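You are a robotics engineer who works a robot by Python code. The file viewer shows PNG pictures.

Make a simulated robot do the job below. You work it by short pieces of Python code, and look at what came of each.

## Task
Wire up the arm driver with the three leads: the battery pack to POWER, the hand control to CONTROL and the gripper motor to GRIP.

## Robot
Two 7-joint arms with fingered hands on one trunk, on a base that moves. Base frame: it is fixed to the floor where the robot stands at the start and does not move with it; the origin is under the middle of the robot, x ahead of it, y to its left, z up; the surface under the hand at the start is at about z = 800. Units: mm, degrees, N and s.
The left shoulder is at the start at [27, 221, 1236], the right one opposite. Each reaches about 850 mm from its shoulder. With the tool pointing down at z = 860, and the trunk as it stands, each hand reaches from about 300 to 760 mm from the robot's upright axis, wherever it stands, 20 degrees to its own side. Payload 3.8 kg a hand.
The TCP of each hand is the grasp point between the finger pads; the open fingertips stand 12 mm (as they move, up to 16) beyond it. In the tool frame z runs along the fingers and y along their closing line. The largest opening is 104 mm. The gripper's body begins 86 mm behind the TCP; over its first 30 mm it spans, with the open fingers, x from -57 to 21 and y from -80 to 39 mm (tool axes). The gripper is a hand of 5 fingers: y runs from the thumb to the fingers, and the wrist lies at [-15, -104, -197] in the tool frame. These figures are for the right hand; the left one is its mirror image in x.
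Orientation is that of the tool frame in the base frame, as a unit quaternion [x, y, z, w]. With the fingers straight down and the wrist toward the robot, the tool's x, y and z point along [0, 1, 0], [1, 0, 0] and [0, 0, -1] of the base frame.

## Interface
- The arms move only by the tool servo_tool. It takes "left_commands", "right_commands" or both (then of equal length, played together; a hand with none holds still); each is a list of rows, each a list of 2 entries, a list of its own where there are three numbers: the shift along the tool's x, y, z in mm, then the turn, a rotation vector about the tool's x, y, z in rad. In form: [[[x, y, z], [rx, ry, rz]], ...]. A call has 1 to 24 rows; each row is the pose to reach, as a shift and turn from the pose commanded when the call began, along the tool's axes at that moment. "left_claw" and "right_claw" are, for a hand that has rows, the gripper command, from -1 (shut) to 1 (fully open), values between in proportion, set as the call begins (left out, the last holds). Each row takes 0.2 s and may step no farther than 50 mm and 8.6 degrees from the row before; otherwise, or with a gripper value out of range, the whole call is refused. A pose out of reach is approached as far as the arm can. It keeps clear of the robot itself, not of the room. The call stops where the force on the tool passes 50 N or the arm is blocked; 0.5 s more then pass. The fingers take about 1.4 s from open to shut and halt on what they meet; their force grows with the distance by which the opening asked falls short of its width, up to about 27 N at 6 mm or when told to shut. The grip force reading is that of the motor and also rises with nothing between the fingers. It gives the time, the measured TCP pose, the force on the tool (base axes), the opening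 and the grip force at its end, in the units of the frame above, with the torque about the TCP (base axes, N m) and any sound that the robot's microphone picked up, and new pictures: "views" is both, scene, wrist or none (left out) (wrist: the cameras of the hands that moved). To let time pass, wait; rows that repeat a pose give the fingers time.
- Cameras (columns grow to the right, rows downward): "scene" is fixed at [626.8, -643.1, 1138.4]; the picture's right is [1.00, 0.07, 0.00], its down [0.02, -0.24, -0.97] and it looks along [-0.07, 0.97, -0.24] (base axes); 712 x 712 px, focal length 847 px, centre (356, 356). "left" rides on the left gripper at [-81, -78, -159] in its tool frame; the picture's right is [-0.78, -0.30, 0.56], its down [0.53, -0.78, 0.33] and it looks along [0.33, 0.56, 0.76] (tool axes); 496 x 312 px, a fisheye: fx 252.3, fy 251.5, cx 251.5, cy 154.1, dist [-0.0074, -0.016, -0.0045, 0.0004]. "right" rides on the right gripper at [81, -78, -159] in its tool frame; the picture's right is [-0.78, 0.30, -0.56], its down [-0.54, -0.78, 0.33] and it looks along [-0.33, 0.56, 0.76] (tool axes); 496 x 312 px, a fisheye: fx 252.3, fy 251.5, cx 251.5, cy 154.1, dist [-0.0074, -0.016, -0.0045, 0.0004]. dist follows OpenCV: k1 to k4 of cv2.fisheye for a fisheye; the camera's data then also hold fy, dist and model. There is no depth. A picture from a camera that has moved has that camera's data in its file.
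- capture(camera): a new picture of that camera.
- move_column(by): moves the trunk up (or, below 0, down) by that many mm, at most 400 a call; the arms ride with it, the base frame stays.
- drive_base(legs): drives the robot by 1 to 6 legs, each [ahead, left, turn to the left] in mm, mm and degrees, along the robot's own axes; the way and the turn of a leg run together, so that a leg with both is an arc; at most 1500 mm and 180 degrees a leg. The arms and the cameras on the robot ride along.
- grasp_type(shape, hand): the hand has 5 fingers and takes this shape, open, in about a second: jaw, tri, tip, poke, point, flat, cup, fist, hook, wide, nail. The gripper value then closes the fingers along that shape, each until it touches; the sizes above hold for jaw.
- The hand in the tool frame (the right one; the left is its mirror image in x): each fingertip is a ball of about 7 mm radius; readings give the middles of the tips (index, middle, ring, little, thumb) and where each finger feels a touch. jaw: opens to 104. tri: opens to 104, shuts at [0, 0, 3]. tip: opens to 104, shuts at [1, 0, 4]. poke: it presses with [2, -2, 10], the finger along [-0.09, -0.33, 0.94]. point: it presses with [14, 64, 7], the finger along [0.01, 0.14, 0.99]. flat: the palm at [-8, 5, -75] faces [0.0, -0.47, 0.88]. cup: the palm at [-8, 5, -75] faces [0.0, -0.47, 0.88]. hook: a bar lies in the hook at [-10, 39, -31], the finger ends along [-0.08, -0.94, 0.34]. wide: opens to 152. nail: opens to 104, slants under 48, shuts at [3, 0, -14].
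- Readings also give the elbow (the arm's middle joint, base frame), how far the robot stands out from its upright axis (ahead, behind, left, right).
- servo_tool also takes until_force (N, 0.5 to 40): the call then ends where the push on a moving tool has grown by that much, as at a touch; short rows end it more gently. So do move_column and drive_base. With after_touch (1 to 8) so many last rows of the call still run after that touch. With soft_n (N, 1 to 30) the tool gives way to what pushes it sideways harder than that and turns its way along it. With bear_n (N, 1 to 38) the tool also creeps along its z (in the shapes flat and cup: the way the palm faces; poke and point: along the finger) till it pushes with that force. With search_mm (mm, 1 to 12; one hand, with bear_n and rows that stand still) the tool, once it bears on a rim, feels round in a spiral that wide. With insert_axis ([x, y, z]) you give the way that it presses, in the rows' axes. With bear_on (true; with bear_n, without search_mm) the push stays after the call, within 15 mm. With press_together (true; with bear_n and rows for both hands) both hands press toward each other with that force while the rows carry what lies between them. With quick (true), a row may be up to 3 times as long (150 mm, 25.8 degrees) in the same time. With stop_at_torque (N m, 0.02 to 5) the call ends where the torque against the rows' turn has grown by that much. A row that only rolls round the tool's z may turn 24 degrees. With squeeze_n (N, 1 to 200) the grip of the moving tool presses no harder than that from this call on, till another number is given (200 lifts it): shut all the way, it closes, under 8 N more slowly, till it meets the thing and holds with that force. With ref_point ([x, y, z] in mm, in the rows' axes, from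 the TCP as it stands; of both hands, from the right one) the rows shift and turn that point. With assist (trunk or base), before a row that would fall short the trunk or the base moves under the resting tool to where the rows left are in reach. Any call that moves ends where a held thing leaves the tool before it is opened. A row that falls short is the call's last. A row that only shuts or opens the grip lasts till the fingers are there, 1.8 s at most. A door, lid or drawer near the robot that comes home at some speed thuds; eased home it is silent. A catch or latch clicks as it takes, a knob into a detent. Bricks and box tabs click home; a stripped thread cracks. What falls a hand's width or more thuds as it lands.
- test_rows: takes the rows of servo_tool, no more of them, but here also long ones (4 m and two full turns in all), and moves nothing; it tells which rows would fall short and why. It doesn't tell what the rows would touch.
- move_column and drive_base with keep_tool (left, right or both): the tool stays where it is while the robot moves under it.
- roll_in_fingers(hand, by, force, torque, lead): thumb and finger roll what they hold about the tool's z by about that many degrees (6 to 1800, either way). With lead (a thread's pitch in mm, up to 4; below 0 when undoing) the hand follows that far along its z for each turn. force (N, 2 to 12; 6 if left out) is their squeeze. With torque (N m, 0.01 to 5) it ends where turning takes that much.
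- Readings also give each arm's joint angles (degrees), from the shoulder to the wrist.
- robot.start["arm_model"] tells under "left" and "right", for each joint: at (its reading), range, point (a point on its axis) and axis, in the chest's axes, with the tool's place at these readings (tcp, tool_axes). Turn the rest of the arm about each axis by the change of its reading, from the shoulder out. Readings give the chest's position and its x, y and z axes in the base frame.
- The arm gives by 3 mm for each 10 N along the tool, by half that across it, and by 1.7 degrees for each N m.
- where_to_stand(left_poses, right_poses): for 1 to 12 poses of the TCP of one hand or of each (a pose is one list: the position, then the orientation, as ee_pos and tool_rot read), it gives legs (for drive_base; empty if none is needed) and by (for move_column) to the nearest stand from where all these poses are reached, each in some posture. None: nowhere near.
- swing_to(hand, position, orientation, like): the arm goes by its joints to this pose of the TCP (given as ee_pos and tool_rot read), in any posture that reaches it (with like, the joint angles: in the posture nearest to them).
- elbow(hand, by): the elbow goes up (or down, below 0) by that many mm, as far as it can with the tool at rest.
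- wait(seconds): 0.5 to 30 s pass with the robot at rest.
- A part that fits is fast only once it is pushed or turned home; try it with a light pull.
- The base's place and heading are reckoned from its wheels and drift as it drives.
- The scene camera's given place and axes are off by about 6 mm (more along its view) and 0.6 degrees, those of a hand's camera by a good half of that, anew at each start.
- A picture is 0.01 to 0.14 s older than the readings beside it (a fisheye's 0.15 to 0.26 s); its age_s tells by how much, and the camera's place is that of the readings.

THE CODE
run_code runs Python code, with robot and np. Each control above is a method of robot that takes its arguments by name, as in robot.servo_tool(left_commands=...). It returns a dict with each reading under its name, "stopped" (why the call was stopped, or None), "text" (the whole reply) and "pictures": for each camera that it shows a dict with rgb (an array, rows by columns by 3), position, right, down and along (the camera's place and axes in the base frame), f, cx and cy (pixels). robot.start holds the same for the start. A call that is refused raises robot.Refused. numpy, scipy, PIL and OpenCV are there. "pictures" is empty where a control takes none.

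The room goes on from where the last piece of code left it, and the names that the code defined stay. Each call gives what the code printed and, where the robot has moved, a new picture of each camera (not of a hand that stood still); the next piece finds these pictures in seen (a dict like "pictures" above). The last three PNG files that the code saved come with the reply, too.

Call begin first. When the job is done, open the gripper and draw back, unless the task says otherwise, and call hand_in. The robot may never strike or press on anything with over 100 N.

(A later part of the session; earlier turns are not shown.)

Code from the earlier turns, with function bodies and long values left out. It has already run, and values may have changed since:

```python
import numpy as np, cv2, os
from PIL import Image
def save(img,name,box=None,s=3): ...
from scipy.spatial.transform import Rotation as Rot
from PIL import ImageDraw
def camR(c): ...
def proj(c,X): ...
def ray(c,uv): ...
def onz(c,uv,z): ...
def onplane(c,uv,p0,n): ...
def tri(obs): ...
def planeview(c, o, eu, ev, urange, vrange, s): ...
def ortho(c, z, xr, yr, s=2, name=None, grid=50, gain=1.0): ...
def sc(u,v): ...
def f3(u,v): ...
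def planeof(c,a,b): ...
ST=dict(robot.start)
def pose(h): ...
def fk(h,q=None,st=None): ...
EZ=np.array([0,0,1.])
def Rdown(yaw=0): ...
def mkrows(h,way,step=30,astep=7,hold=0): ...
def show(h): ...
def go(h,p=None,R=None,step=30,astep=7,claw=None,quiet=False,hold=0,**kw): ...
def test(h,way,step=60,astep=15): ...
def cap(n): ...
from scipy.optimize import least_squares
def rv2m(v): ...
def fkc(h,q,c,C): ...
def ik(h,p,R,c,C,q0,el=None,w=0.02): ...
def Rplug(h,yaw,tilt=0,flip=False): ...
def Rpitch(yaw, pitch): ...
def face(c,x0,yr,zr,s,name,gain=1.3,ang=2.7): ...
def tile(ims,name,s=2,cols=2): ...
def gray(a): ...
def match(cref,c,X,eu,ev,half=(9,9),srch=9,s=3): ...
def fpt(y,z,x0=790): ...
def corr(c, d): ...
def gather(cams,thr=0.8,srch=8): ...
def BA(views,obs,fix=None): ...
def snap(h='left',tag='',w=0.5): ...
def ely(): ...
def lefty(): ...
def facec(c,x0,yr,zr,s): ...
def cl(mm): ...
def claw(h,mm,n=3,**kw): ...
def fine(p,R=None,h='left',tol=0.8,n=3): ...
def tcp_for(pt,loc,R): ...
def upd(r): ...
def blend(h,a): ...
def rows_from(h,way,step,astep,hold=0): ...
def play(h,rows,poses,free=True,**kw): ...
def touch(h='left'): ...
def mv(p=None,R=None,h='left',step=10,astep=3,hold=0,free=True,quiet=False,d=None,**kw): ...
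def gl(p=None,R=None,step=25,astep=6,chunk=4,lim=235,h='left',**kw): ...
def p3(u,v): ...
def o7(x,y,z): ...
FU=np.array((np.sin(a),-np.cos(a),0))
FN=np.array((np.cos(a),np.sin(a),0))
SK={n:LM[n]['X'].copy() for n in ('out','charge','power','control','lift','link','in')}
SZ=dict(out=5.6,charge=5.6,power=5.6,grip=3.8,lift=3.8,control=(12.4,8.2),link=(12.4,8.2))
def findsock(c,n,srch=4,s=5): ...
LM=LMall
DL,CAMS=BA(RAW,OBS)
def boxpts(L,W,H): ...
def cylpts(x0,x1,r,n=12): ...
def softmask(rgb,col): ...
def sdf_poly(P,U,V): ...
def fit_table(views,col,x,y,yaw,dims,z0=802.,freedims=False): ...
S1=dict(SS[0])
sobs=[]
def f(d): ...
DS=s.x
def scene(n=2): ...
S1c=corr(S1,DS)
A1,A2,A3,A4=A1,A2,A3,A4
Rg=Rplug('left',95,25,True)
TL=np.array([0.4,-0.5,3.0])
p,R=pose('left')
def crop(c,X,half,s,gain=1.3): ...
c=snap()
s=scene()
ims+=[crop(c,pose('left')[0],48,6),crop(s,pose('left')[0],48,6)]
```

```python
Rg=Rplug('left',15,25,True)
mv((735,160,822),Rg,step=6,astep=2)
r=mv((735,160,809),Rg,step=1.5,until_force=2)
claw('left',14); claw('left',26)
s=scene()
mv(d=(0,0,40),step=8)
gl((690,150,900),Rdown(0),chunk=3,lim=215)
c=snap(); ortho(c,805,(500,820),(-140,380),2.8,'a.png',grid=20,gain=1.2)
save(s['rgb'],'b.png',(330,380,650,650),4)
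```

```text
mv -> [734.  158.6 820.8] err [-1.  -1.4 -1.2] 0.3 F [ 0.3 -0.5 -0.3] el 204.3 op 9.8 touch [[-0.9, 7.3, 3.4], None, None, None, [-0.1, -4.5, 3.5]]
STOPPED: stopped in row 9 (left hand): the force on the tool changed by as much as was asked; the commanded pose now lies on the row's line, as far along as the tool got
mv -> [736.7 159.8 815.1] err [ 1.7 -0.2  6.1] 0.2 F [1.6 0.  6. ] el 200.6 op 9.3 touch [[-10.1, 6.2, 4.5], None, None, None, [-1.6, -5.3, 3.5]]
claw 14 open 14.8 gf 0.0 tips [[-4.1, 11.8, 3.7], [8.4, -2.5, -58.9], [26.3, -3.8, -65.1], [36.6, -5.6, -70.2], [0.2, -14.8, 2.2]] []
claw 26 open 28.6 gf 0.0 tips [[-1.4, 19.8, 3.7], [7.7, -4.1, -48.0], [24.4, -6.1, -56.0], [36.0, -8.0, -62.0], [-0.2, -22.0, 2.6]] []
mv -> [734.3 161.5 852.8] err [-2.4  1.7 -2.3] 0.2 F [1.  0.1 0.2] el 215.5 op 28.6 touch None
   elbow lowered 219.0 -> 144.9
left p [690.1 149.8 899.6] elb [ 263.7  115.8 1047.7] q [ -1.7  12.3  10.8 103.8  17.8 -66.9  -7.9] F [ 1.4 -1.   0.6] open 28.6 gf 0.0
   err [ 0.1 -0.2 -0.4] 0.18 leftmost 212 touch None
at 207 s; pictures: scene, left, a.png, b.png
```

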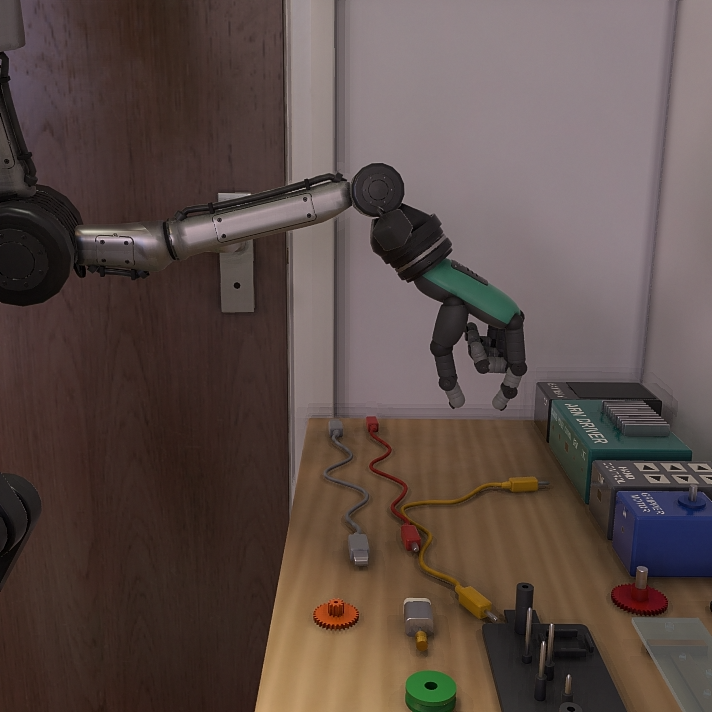

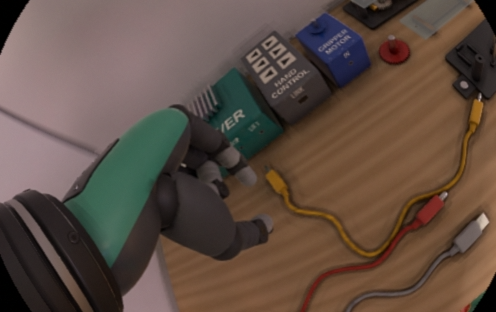

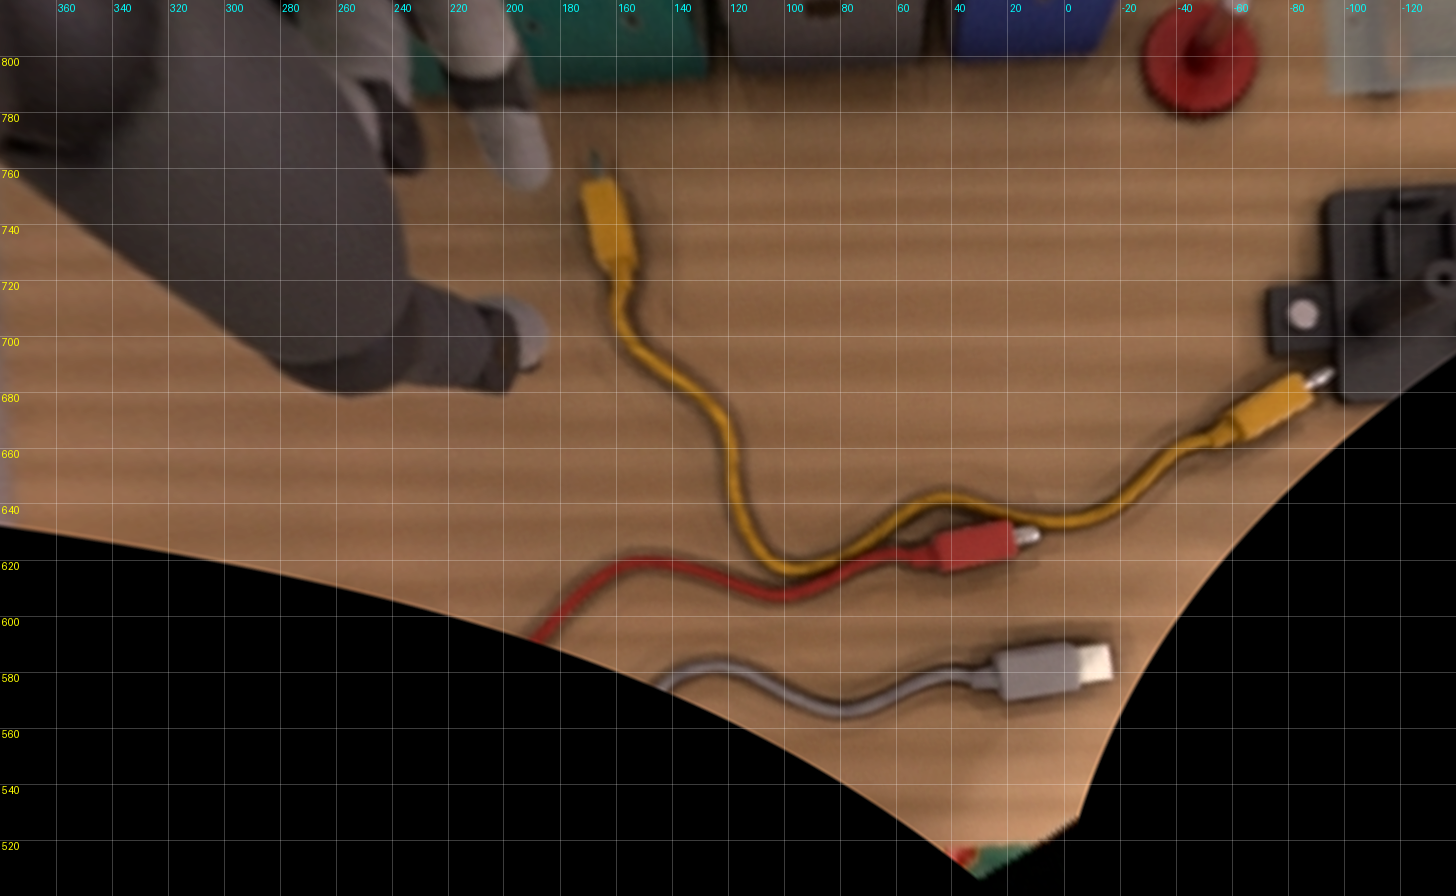

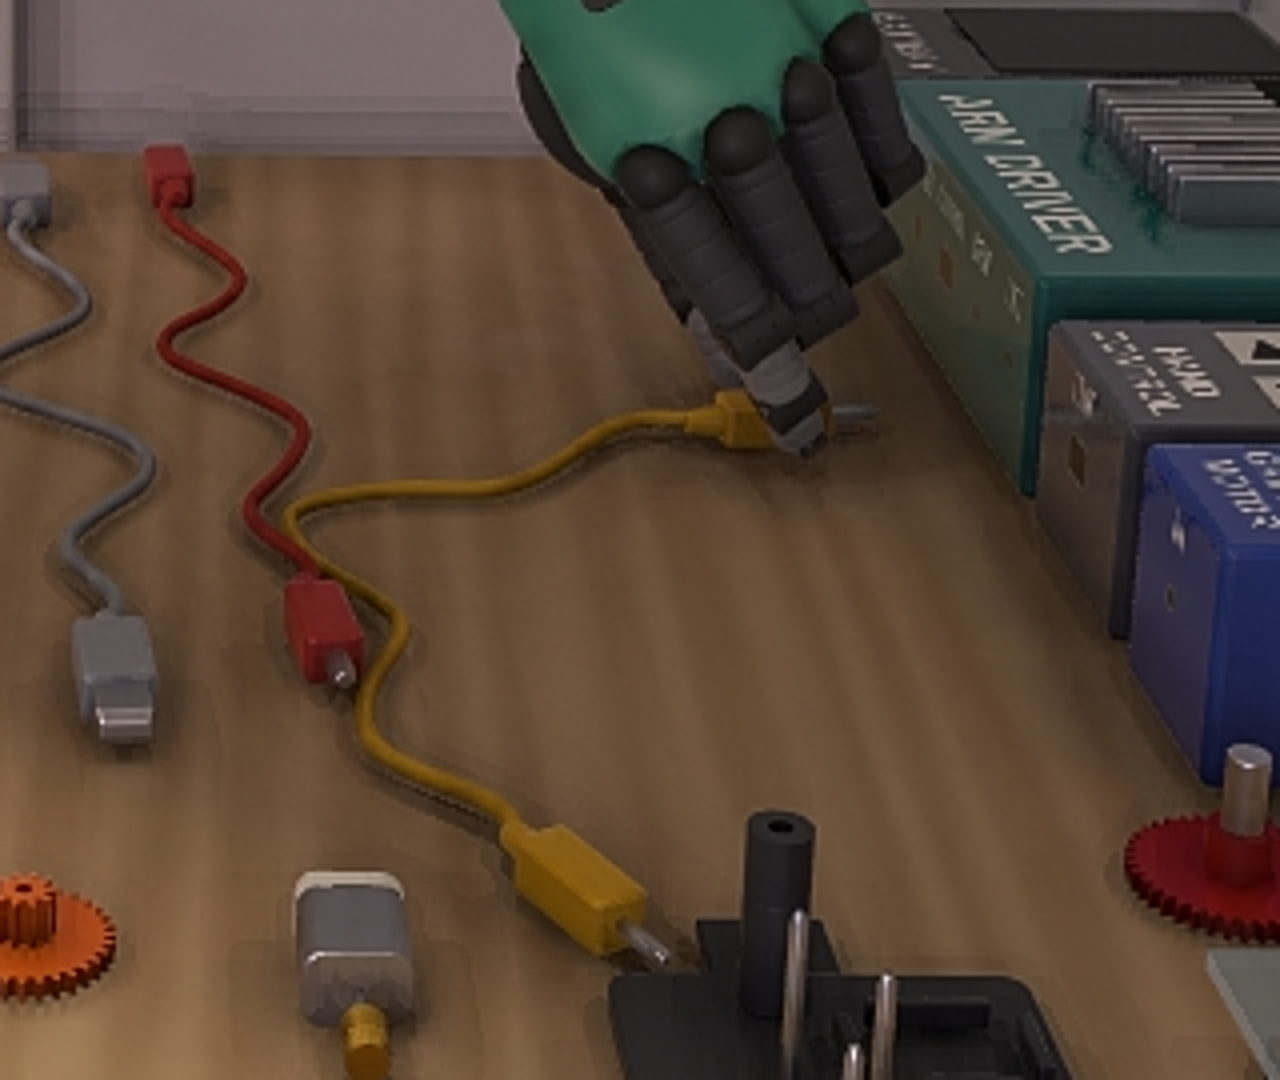

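```python
claw('left',22)
Rg=Rplug('left',94,28,True)
gl((620,260,880),Rg,chunk=3,lim=205)
gl((585,322,840),Rg,chunk=2,step=15,lim=205)
c=snap(); C2=c; s=scene()
ortho(c,811,(510,620),(270,380),7,'a.png',grid=10,gain=1.2)
tile([crop(c,(570,325,806),48,8),crop(s,(570,325,806),48,8)],'b.png',1)
```

```text
claw 22 open 20.5 gf 0.0 tips [[0.7, 17.0, 4.1], [9.2, -4.0, -47.4], [24.4, -6.1, -56.0], [37.2, -8.0, -60.8], [0.7, -19.1, 2.7]] []
left p [616.5 258.7 879.5] elb [ 194.8  131.1 1056.9] q [-16.2  15.2  12.4 109.9  -6.7 -57.3  -5.6] F [ 0.1 -0.6  0. ] open 21.0 gf 0.1
   err [-3.5 -1.3 -0.5] 0.15 leftmost 292 touch None
left p [585.8 324.1 839.3] elb [ 172.   154.9 1068.5] q [-20.8  19.9  17.9 101.9   1.6 -46.1  -8. ] F [ 0.7  0.4 -0.4] open 21.0 gf 0.0
   err [ 0.8  2.1 -0.7] 0.15 leftmost 355 touch None
at 214 s; pictures: scene, left, a.png, b.png
```

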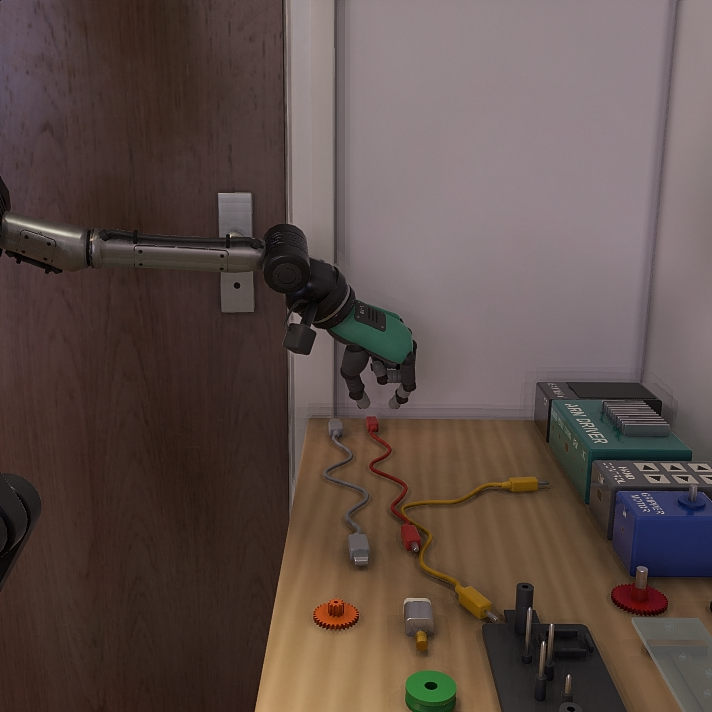

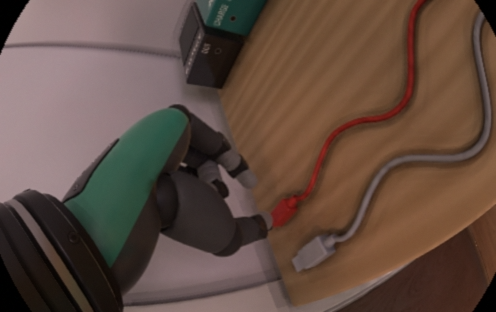

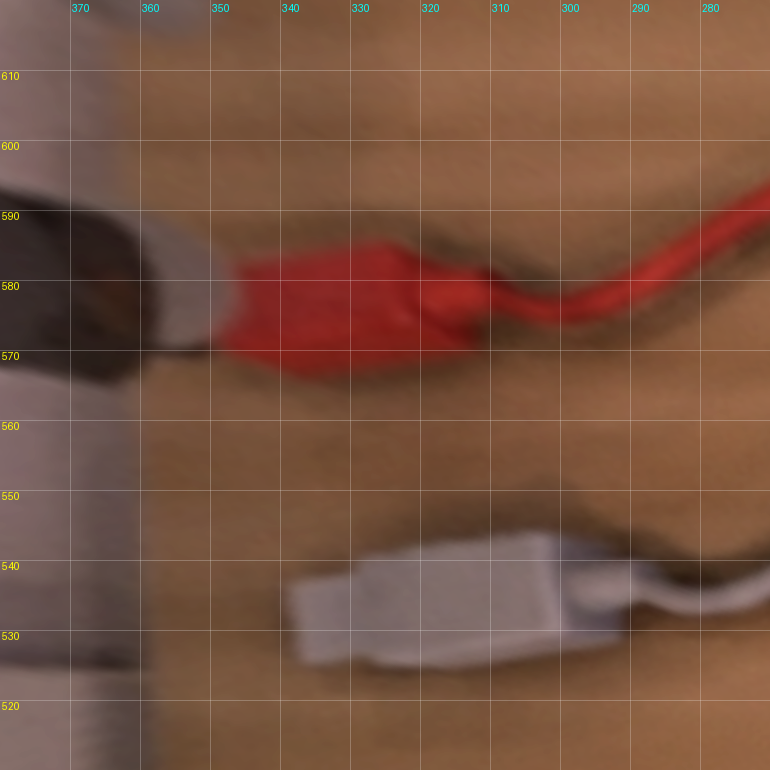

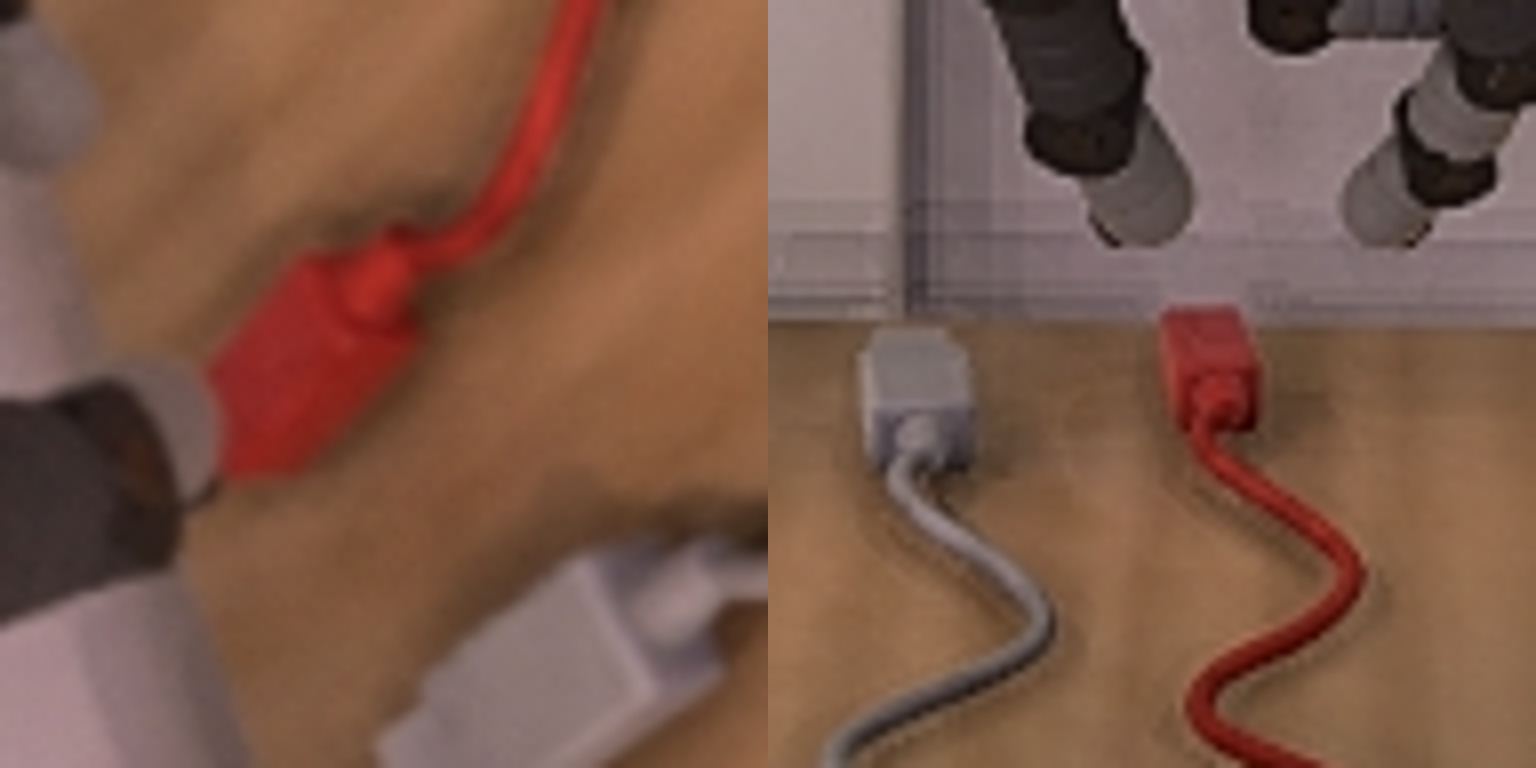

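```python
def look(X=None,half=48,s=6):
    c=snap(); sc_=scene(); X=pose('left')[0] if X is None else X
    return c,sc_,[crop(c,X,half,s),crop(sc_,X,half,s)]
def pick(x,y,yaw,tilt,flip,sq=15,press=0.0):
    Rg=Rplug('left',yaw,tilt,flip)
    mv(tcp_for((x,y,824),TL,Rg),Rg,step=8,hold=1)
    mv(tcp_for((x,y,817),TL,Rg),Rg,step=3,hold=2)
    r=mv(tcp_for((x,y,805),TL,Rg),Rg,step=1.0,until_force=1.5)
    p,R=pose('left'); print('tips',(p+R.apply(np.array(ST['left_fingertips'])[[0,4]])).round(1).tolist())
    if press: mv(d=(0,0,-press),hold=1,free=False)
    claw('left',None,n=4,squeeze_n=sq)
pick(578,335,97,28,True)
c,s,ims=look()
mv(d=(2,-10,22),step=5,hold=1)
c,s,im2=look()
tile(ims+im2,'a.png',1)
```

```text
mv -> [579.2 333.4 826.2] err [ 0.5  0.1 -0.3] 0.3 F [-0.4  0.4  0.1] el 151.7 op 21.0 touch None
mv -> [578.9 333.7 819.7] err [0.2 0.4 0.2] 0.2 F [-0.2 -0.  -0.1] el 146.1 op 21.0 touch None
STOPPED: stopped in row 10 (left hand): the force on the tool changed by as much as was asked; the commanded pose now lies on the row's line, as far along as the tool got
mv -> [579.5 332.7 811.7] err [ 0.8 -0.6  4.2] 0.2 F [-0.3  0.7  1.4] el 146.1 op 22.4 touch [[-3.3, 18.6, 11.7], None, None, None, None]
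tips [[596.0, 337.3, 808.4], [560.3, 332.2, 809.7]]
claw None open 10.1 gf 10.8 tips [[-0.6, 11.1, 4.5], [8.4, -4.0, -51.1], [25.0, -7.5, -58.7], [36.4, -8.0, -65.0], [0.7, -11.0, 1.8]] [('left_touch', [[-0.4, 6.5, 3.6], None, None, None, [1.5, -6.2, 3.2]])]
mv -> [580.9 321.3 835.4] err [-0.6 -1.4  1.7] 0.2 F [-0.1  0.2  0.4] el 141.5 op 11.1 touch [[-0.7, 7.6, 3.2], None, None, None, [0.3, -6.4, 3.3]]
at 222 s; pictures: scene, left, a.png
```

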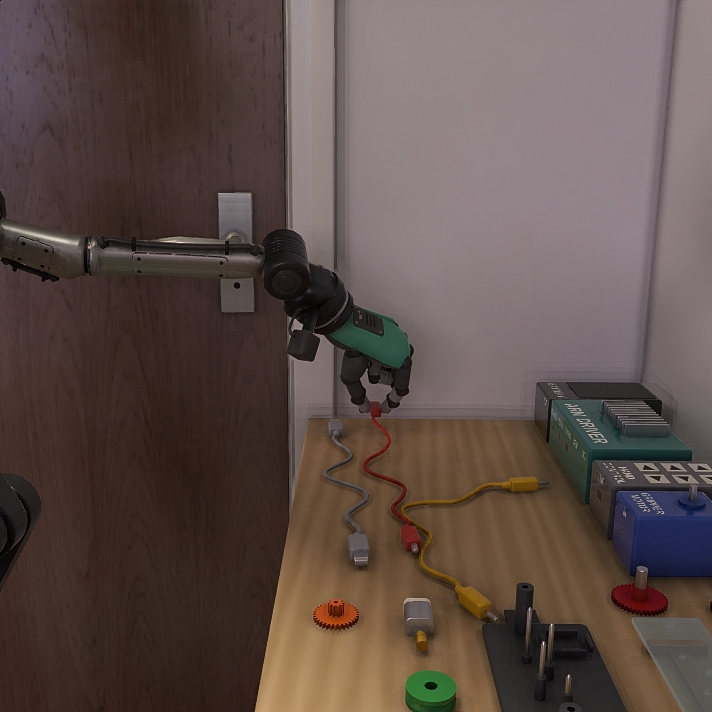

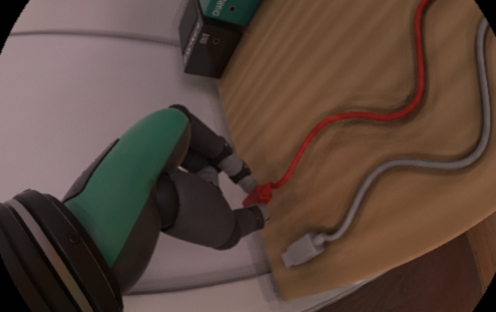

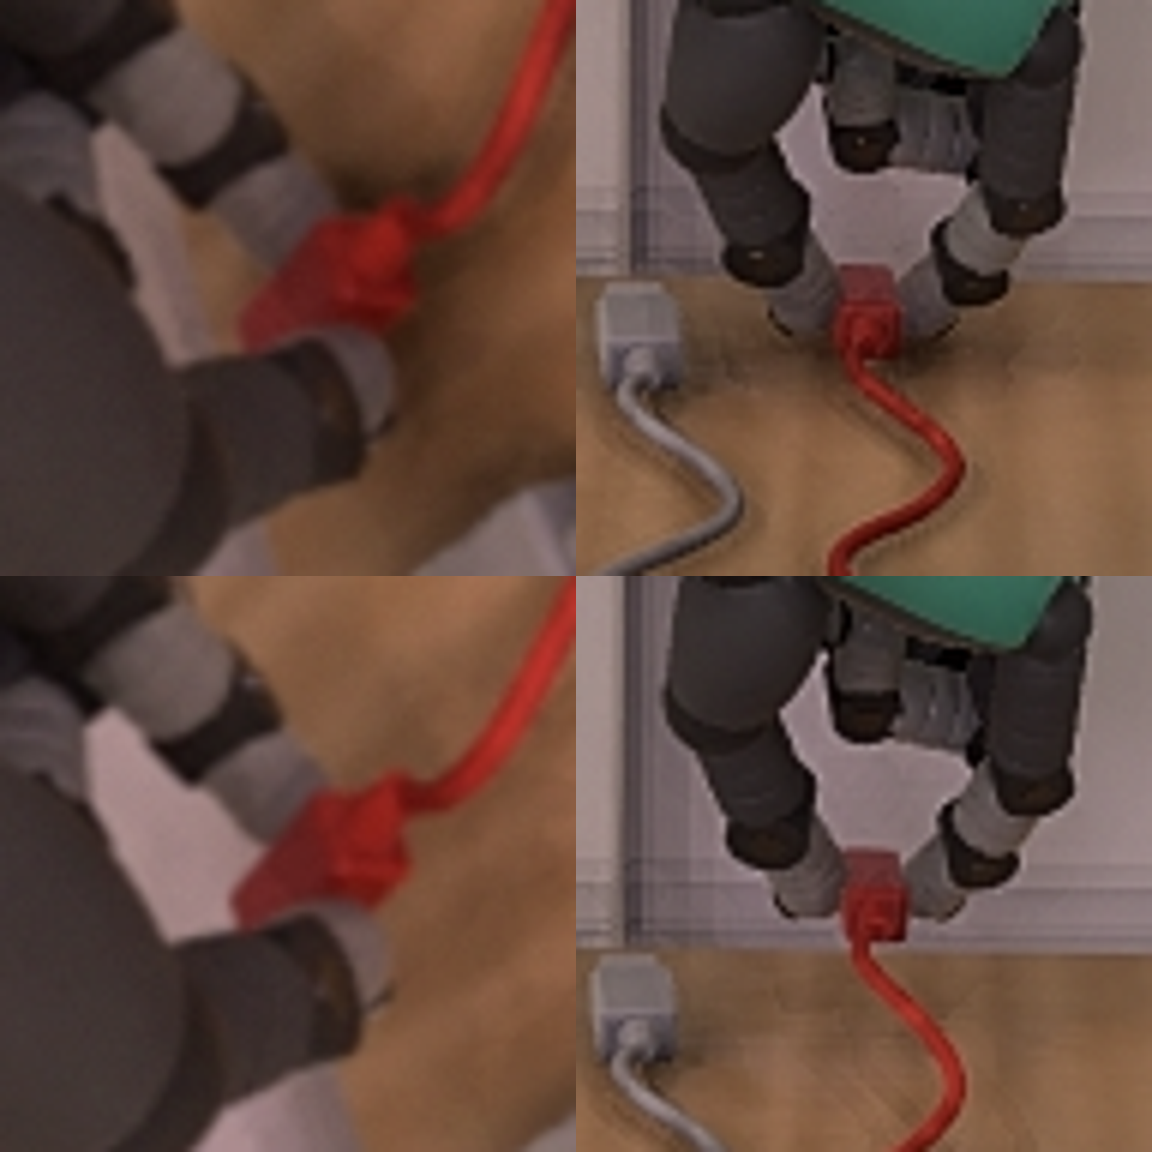

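```python
def putdown(x,y,R,op=24):
    mv((x,y,821),R,step=5,astep=2,hold=1)
    r=mv((x,y,809),R,step=0.8,until_force=1.0)
    claw('left',15); claw('left',op)
gl((630,280,840),Rplug('left',70,28,True),step=12,astep=5,chunk=2,lim=205)
Rg=Rplug('left',25,28,True)
gl((690,255,835),Rg,step=12,astep=5,chunk=2,lim=215)
putdown(690,255,Rg)
mv(d=(0,0,45),step=8)
gl((680,230,890),Rdown(0),chunk=3,lim=215)
c=snap(); ortho(c,808,(500,820),(-60,380),3.2,'a.png',grid=20,gain=1.2)
```

```text
elbow lowered 219.3 -> 150.1
left p [631.6 279.3 839.4] elb [ 192.9  150.1 1061.6] q [-16.6  18.6  18.3  98.6  25.2 -42.2 -45.1] F [-1.1  0.3 -0.2] open 9.8 gf 7.2
   err [ 1.6 -0.7 -0.6] 0.13 leftmost 303 touch [[-0.8, 6.6, 4.5], None, None, None, [-0.4, -6.0, 3.0]]
   elbow lowered 229.6 -> 157.4
left p [690.3 256.1 837.4] elb [ 275.8  186.6 1074.6] q [   1.1   26.5   16.7   75.2   66.2  -61.1 -108.5] F [ 0.9  1.1 -0.1] open 8.8 gf 6.5
   err [0.3 1.1 2.4] 0.35 leftmost 376 touch [[-0.8, 7.3, 3.3], None, None, None, [-0.3, -6.7, 2.9]]
mv -> [689.3 255.  821. ] err [-0.7  0.   0. ] 0.2 F [-0.2  0.7  0.4] el 182.2 op 8.8 touch [[-1.1, 6.6, 4.4], None, None, None, [0.2, -6.1, 2.0]]
STOPPED: stopped in row 13 (left hand): the force on the tool changed by as much as was asked; the commanded pose now lies on the row's line, as far along as the tool got
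mv -> [689.2 255.2 811.5] err [-0.8  0.2  2.5] 0.2 F [-0.7  0.   1. ] el 181.1 op 8.9 touch [[-0.4, 8.4, 5.1], None, None, None, [-0.3, -5.7, 3.8]]
claw 15 open 14.5 gf 0.0 tips [[-1.8, 13.8, 3.8], [7.9, -2.7, -58.9], [25.7, -3.3, -65.4], [37.9, -4.3, -70.3], [-0.5, -13.8, 3.2]] [('left_touch', [[-3.9, 15.7, 11.8], None, None, None, None])]
claw 24 open 24.9 gf 0.1 tips [[0.2, 20.5, 4.0], [9.2, -4.1, -49.6], [25.0, -6.5, -54.9], [36.0, -7.7, -62.9], [-0.3, -20.1, 2.7]] []
mv -> [689.1 254.4 858.9] err [-0.1 -0.8  2.4] 0.2 F [-0.5 -0.1  0.1] el 191.6 op 24.9 touch None
left p [682.2 230.  890.3] elb [ 271.4  126.2 1051. ] q [  0.6  13.1  22.3  96.8  25.3 -66.9 -21.7] F [ 0.2  0.1 -0.1] open 24.9 gf 0.2
   err [2.2 0.  0.3] 0.16 leftmost 292 touch None
at 244 s; pictures: scene, left, a.png
```

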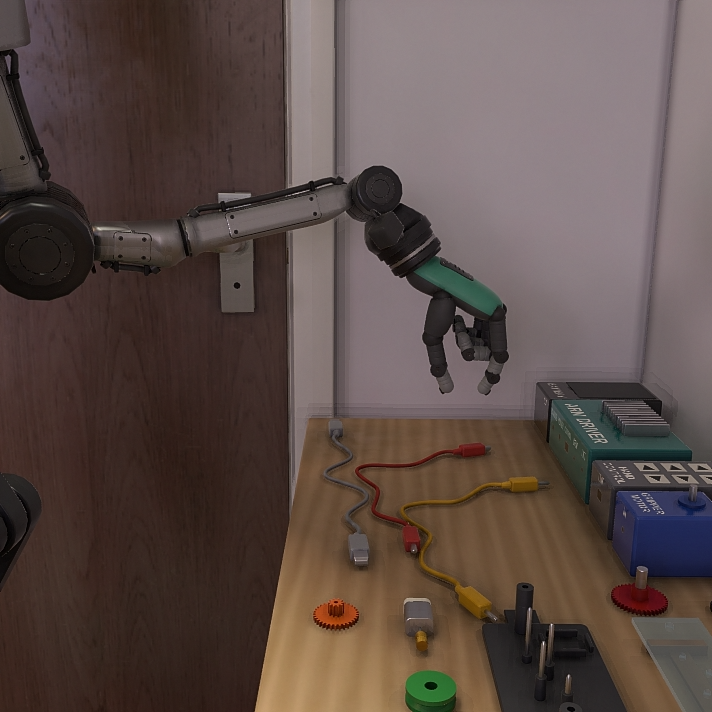

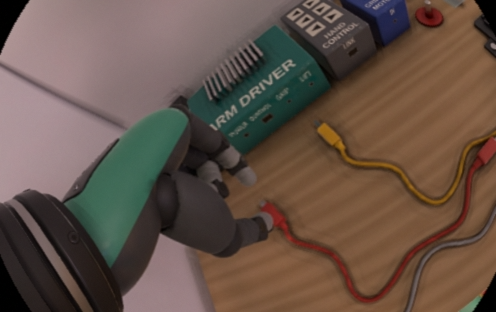

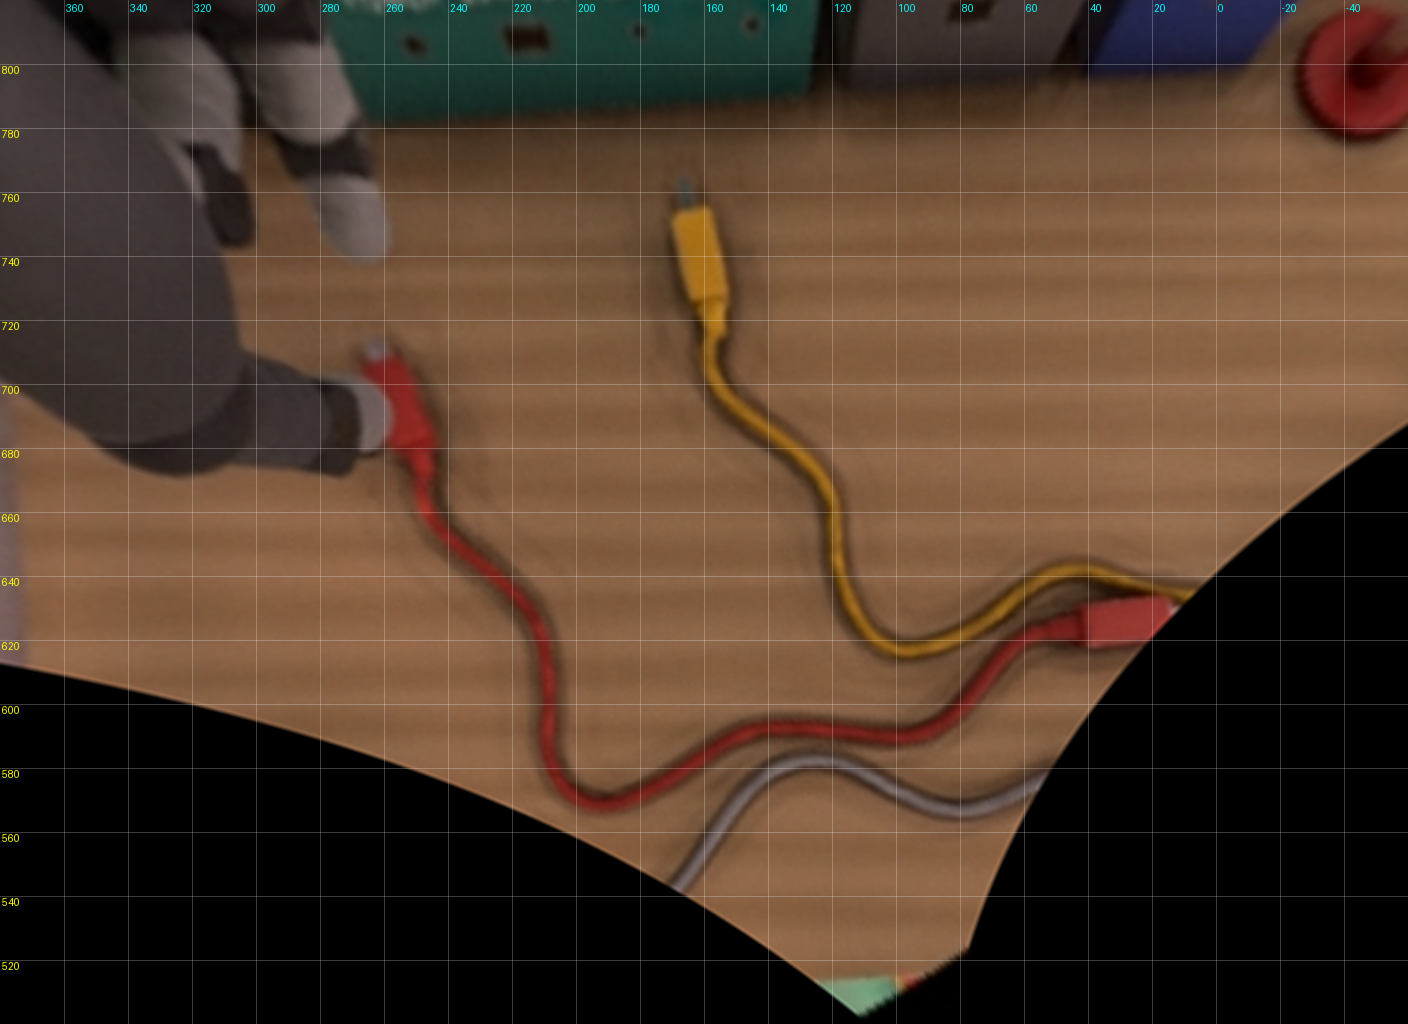

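```python
Rg=Rplug('left',24,35)
gl((690,250,885),Rplug('left',-30,15),chunk=3,lim=215)
gl((690,253,850),Rg,chunk=3,lim=215)
gl((690,253,835),Rg,chunk=3,lim=215)
c=snap(); s=scene(); C3=c
ortho(c,811,(650,740),(210,300),8,'a.png',grid=10,gain=1.2)
tile([crop(c,(694,255,806),48,8),crop(s,(694,255,806),48,8)],'b.png',1)
print(fit_table([c,s],'r',694,255,24,(27,11,10),z0=800.8))
```

```text
left p [690.4 251.5 885.2] elb [ 262.4  117.  1046.5] q [ -1.7  11.9  14.8  98.5  -7.3 -64.5  55.1] F [-0.1 -0.3 -0.1] open 24.9 gf 0.0
   err [0.4 1.5 0.2] 0.29 leftmost 312 touch None
left p [690.2 253.8 850.8] elb [ 292.1  113.3 1048.7] q [  4.1  12.6  -3.2  83.7 -36.5 -79.1 134.2] F [ 0.  -0.5  0.1] open 24.9 gf 0.0
   err [0.2 0.8 0.8] 0.32 leftmost 292 touch None
left p [690.7 252.7 834. ] elb [ 293.9  106.1 1051.2] q [  4.6  12.1  -3.2  80.6 -36.8 -77.  135.7] F [-0.7  0.  -0.5] open 24.9 gf 0.0
   err [ 0.7 -0.3 -1. ] 0.19 leftmost 291 touch None
(array([692.9, 257.3,  21.4]), np.float64(0.24259314259592765))
at 253 s; pictures: scene, left, a.png, b.png
```

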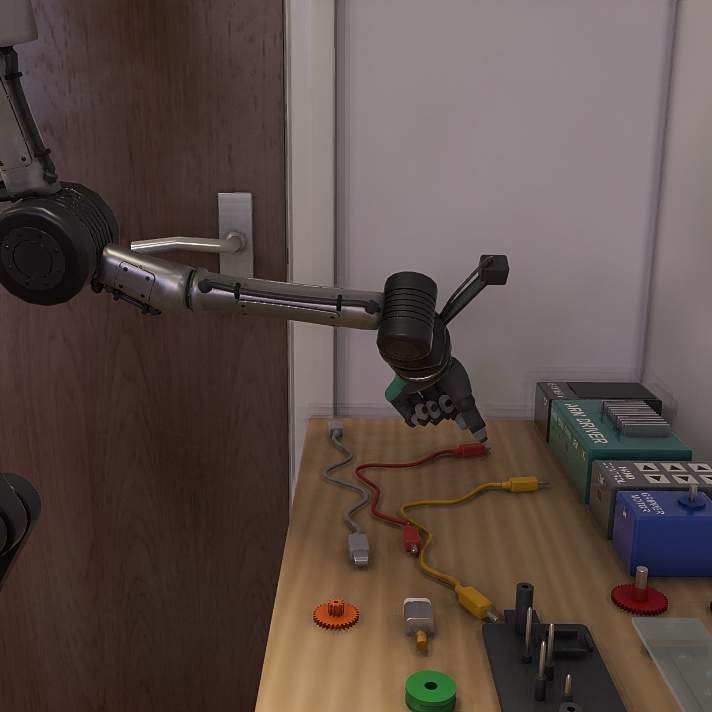

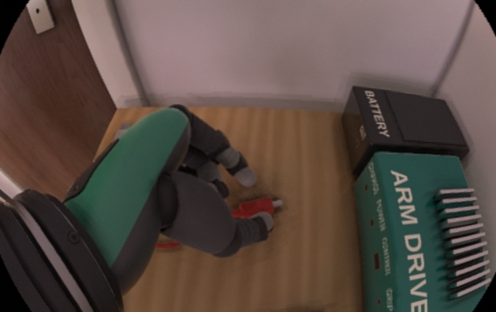

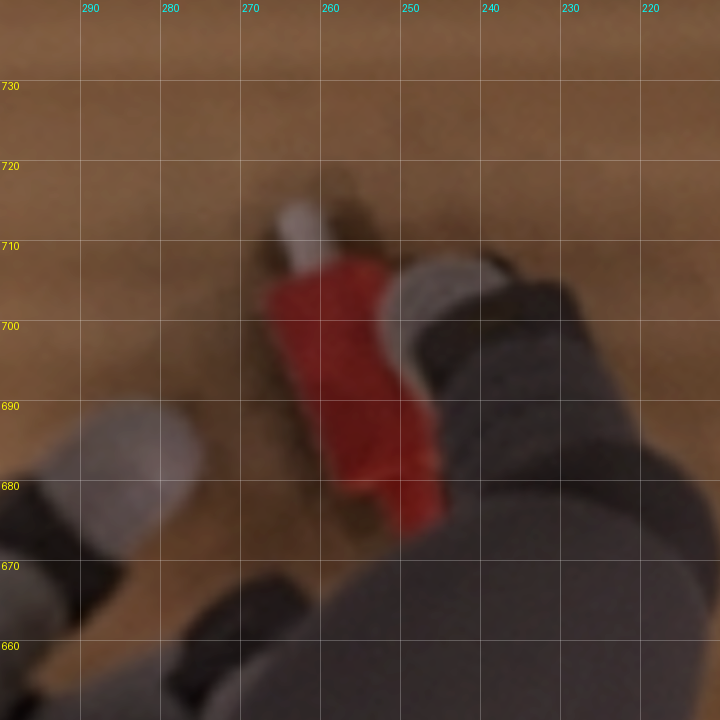

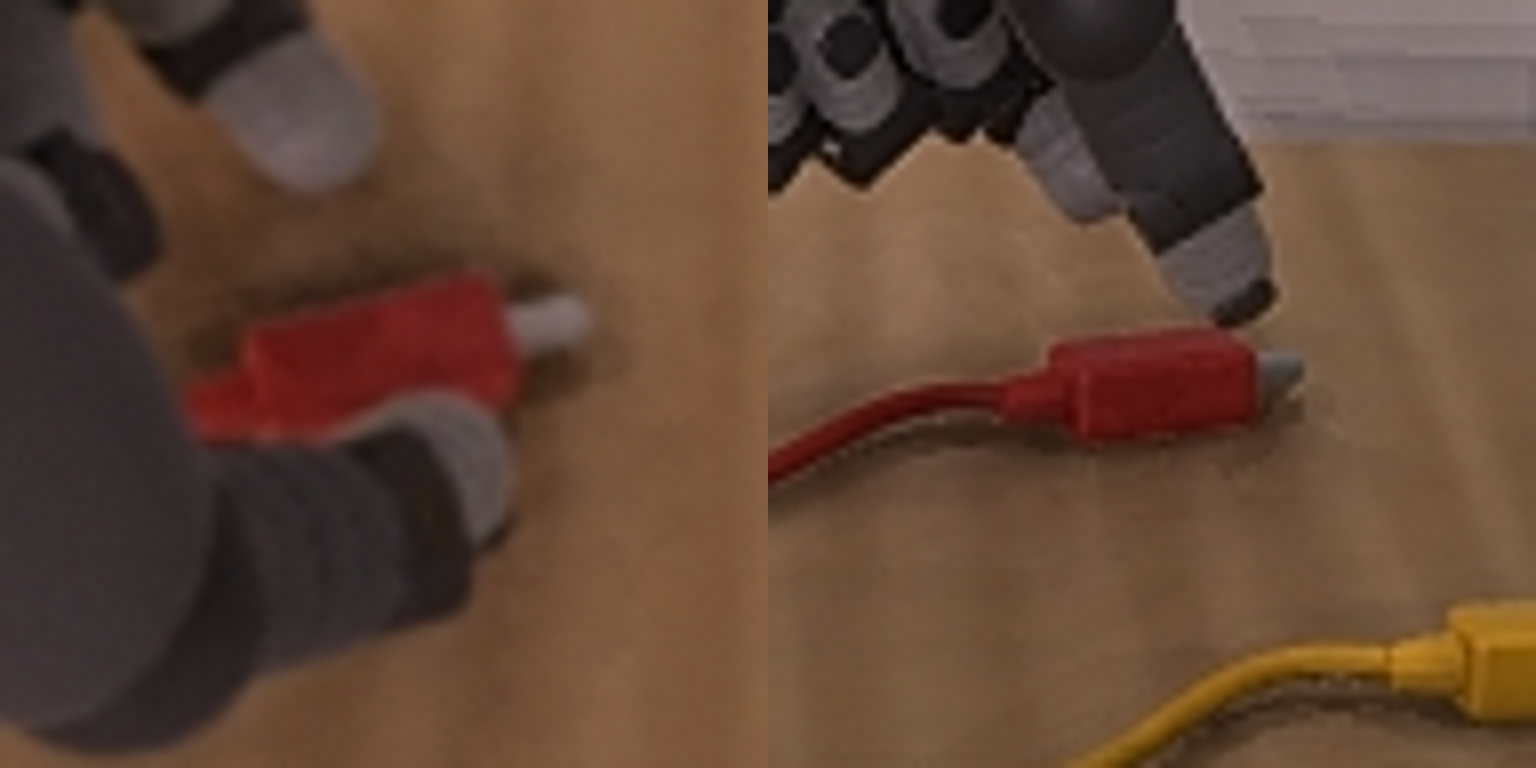

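```python
pick(692,256.7,21,35,False,sq=18)
mv(d=(0,0,22),step=5)
Ri=Rplug('left',3.6,35)
gl(tcp_for(SK['out']-FN*42,TL,Ri),Ri,step=10,astep=3,chunk=6,lim=215)
mv(hold=2)
c,s,ims=look(pose('left')[0]+[15,0,0],48,8); print(ST['left_grasp_force'],ST['left_opening'],ST['left_fingertips'],touch())
tile(ims,'a.png',1); print([i.info for i in ims])
```

```text
mv -> [690.2 257.9 827.5] err [-0.3  1.2  0.8] 0.1 F [-0.1  0.5 -0.1] el 112.2 op 24.9 touch None
mv -> [690.5 257.1 819.7] err [-0.   0.4  0. ] 0.2 F [ 0.4 -0.1 -0.2] el 113.2 op 24.9 touch None
STOPPED: stopped in row 11 (left hand): the force on the tool changed by as much as was asked; the commanded pose now lies on the row's line, as far along as the tool got
mv -> [691.4 255.4 813.2] err [ 0.9 -1.3  5.5] 0.2 F [0.3 0.5 0.1] el 111.0 op 24.9 touch [None, None, None, None, [5.3, -20.9, 12.1]]
tips [[686.1, 275.3, 809.8], [700.2, 237.2, 811.2]]
claw None open 11.4 gf 8.0 tips [[-1.6, 10.9, 3.4], [7.7, -4.2, -57.5], [24.9, -6.8, -64.9], [36.0, -7.1, -68.5], [-0.2, -12.7, 1.3]] [('left_touch', [[-0.3, 7.5, 2.8], None, None, None, [-1.0, -6.3, 2.5]])]
mv -> [691.5 255.8 834.1] err [ 0.1  0.4 -1.1] 0.2 F [-1.2  0.2 -0.2] el 114.0 op 11.4 touch [[-1.1, 6.5, 4.6], None, None, None, [-1.0, -6.4, 2.4]]
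left p [738.6 319.4 832.1] elb [ 306.   162.3 1069.1] q [  7.1  23.   -0.9  72.3 -23.1 -53.9 119.3] F [ 1.1  0.9 -0.3] open 11.3 gf 7.7
   err [-0.5  1.1 -0.3] 0.15 leftmost 359 touch [[-0.6, 5.9, 3.9], None, None, None, [-1.4, -7.6, 2.8]]
mv -> [738.4 319.  832.4] err [-0.6  0.4  0. ] 0.2 F [ 0.2 -0.3  0. ] el 162.4 op 11.3 touch [[-1.3, 6.1, 4.3], None, None, None, [-0.9, -7.1, 2.6]]
7.5 11.3 [[-1.6, 10.9, 3.4], [8.0, -2.9, -58.1], [24.6, -4.2, -65.9], [36.9, -6.0, -70.1], [-0.8, -12.1, 3.1]] [[-0.9, 6.2, 4.1], None, None, None, [-0.5, -8.0, 2.5]]
[{'o': (223, 144, 8)}, {'o': (472, 363, 8)}]
at 264 s; pictures: scene, left, a.png
```

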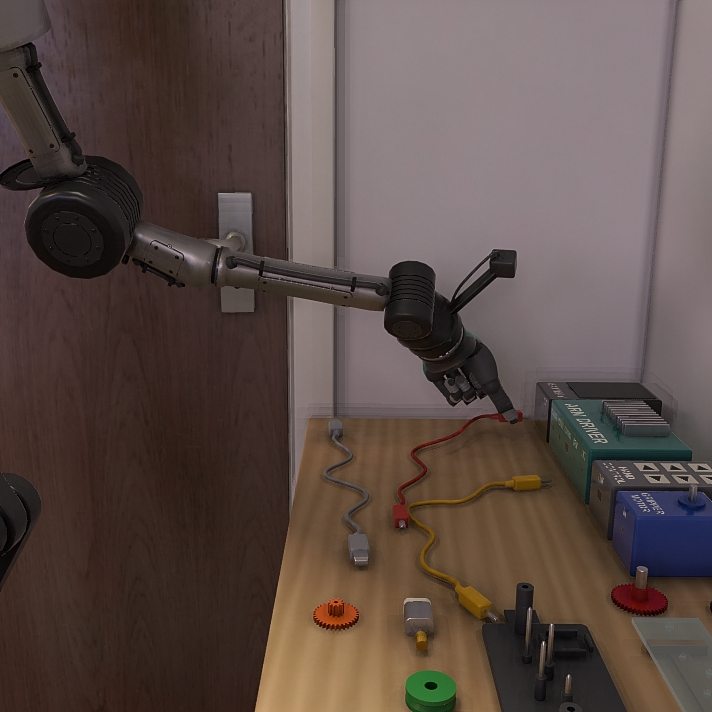

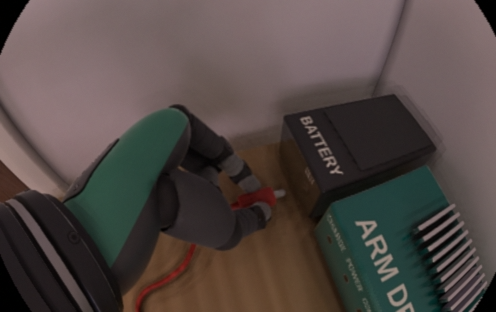

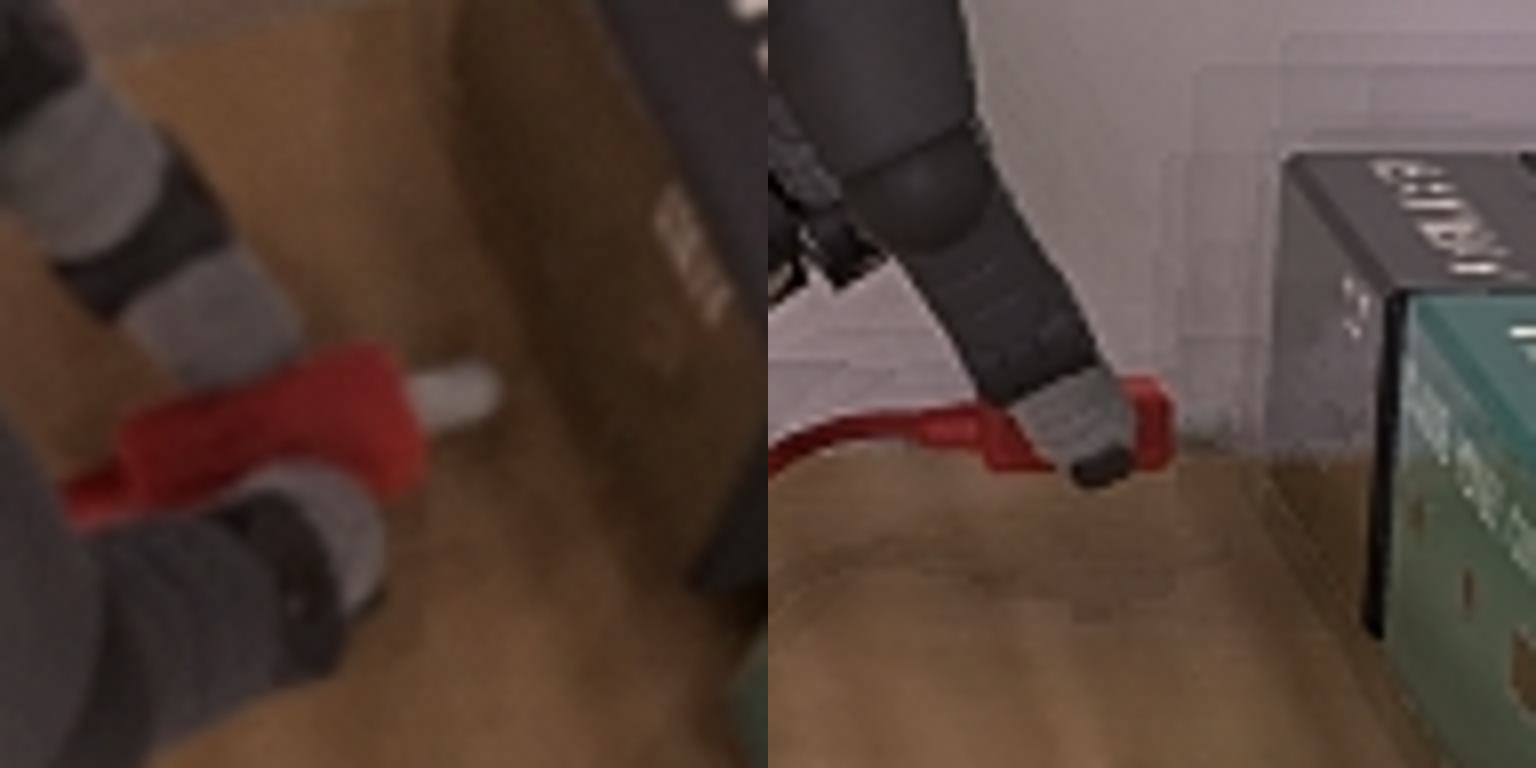

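```python
claw('left',2,n=4,squeeze_n=20)
TOPS=('b1','b2','b3','b4','b5','b6','hand','arm','dri','ver','gm','batt')
def register(c,verbose=False):
    obs=[]
    for nm in TOPS:
        l=LM[nm]; uv0=proj(c,l['X'])
        if not(15<uv0[0]<481 and 12<uv0[1]<300): continue
        uv,m=match(CAMS[l['ref']],c,l['X'],l['eu'],l['ev'],l['half'],4)
        if uv is not None and m>0.85: obs.append((nm,l['X'],uv))
    for n in SK:
        dv=SK[n]-c['position']
        if dv@FN/np.linalg.norm(dv)<0.4: continue
        uv,m,_=findsock(c,n)
        if m>0.85: obs.append((n,SK[n],uv))
    if not obs: print('no landmarks'); return c
    def f(d): 
        c2=corr(c,d); return np.concatenate([(proj(c2,X)-uv)/0.25 for _,X,uv in obs]+[d[:3]/0.7,d[3:]/0.002])
    s=least_squares(f,np.zeros(6),x_scale=[1,1,1,.001,.001,.001],loss='soft_l1'); c2=corr(c,s.x)
    if verbose: print('reg',[o[0] for o in obs],c2['position']-c['position'],'res',np.abs(s.fun[:-6]).max().round(1)*0.25)
    return c2
PD={'r':dict(L=28,W=12.5,H=11,tip=9.5,r=2.75),'y':dict(L=28,W=11,H=11,tip=13.5,r=1.75),'g':dict(L=28,W=16,H=11,tip=12,r=None)}
def plugparts(col):
    d=PD[col]
    if d['r']:
        tp=np.vstack([cylpts(d['L']/2,d['L']/2+d['tip']-d['r'],d['r']),cylpts(d['L']/2+d['tip']-0.3*d['r'],d['L']/2+d['tip']-0.3*d['r'],0.7*d['r']),[[d['L']/2+d['tip'],0,0]]])
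    else: tp=boxpts(d['tip'],12,7)+[d['L']/2+d['tip']/2,0,0]
    return [boxpts(d['L'],d['W'],d['H']),cylpts(-d['L']/2-9,-d['L']/2,3.0),tp]
def overlay(c,col,o,R,X,half=40,s=9,gain=1.5,sock=None):
    im=crop(c,X,half,s,gain); u0,v0,_=im.info['o']; d=ImageDraw.Draw(im,'RGBA')
    def px(P_): return (proj(c,P_)-[u0,v0]+.5)*s
    for part in plugparts(col):
        Q=px(R.apply(part)+o); h=cv2.convexHull(Q.astype(np.float32))[:,0]
        d.line([tuple(q) for q in h]+[tuple(h[0])],fill=(0,255,255,200),width=1)
    if sock:
        sz=SZ[sock]
        if isinstance(sz,tuple): P_=np.array([SK[sock]+FU*a_*sz[0]/2+EZ*b_*sz[1]/2 for a_,b_ in ((1,1),(1,-1),(-1,-1),(-1,1),(1,1))])
        else: P_=np.array([SK[sock]+(FU*np.cos(t)+EZ*np.sin(t))*sz/2 for t in np.linspace(0,2*np.pi,17)])
        d.line([tuple(q) for q in px(P_)],fill=(255,0,255,220),width=1)
    return im
def Rypr(y,p,r): return Rot.from_euler('ZYX',[y,-p,r],degrees=True)
c=register(snap(),True); s=scene(4); print(ST['left_grasp_force'],ST['left_opening'])
p,R=pose('left'); o=p+R.apply(TL); Rp=Rypr(3.6,0,0)
ims=[overlay(k,'r',o,Rp,o+[12,0,0],sock='out') for k in (c,s)]; tile(ims,'a.png',1); print(o,[i.info for i in ims])
```

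```text
claw 2 open 11.2 gf 9.0 tips [[-1.6, 10.9, 3.4], [8.0, -2.9, -58.1], [24.6, -4.2, -65.9], [36.9, -6.0, -70.1], [-1.1, -12.2, 2.1]] [('left_touch', [[-0.7, 6.1, 4.0], None, None, None, [-0.3, -6.8, 2.7]])]
reg ['arm', 'batt'] [0.6 1.1 1.2] res 0.075
9.3 11.2
[739.9 318.5 829.7] [{'o': (229, 157, 9)}, {'o': (478, 374, 9)}]
at 266 s; pictures: scene, a.png
```

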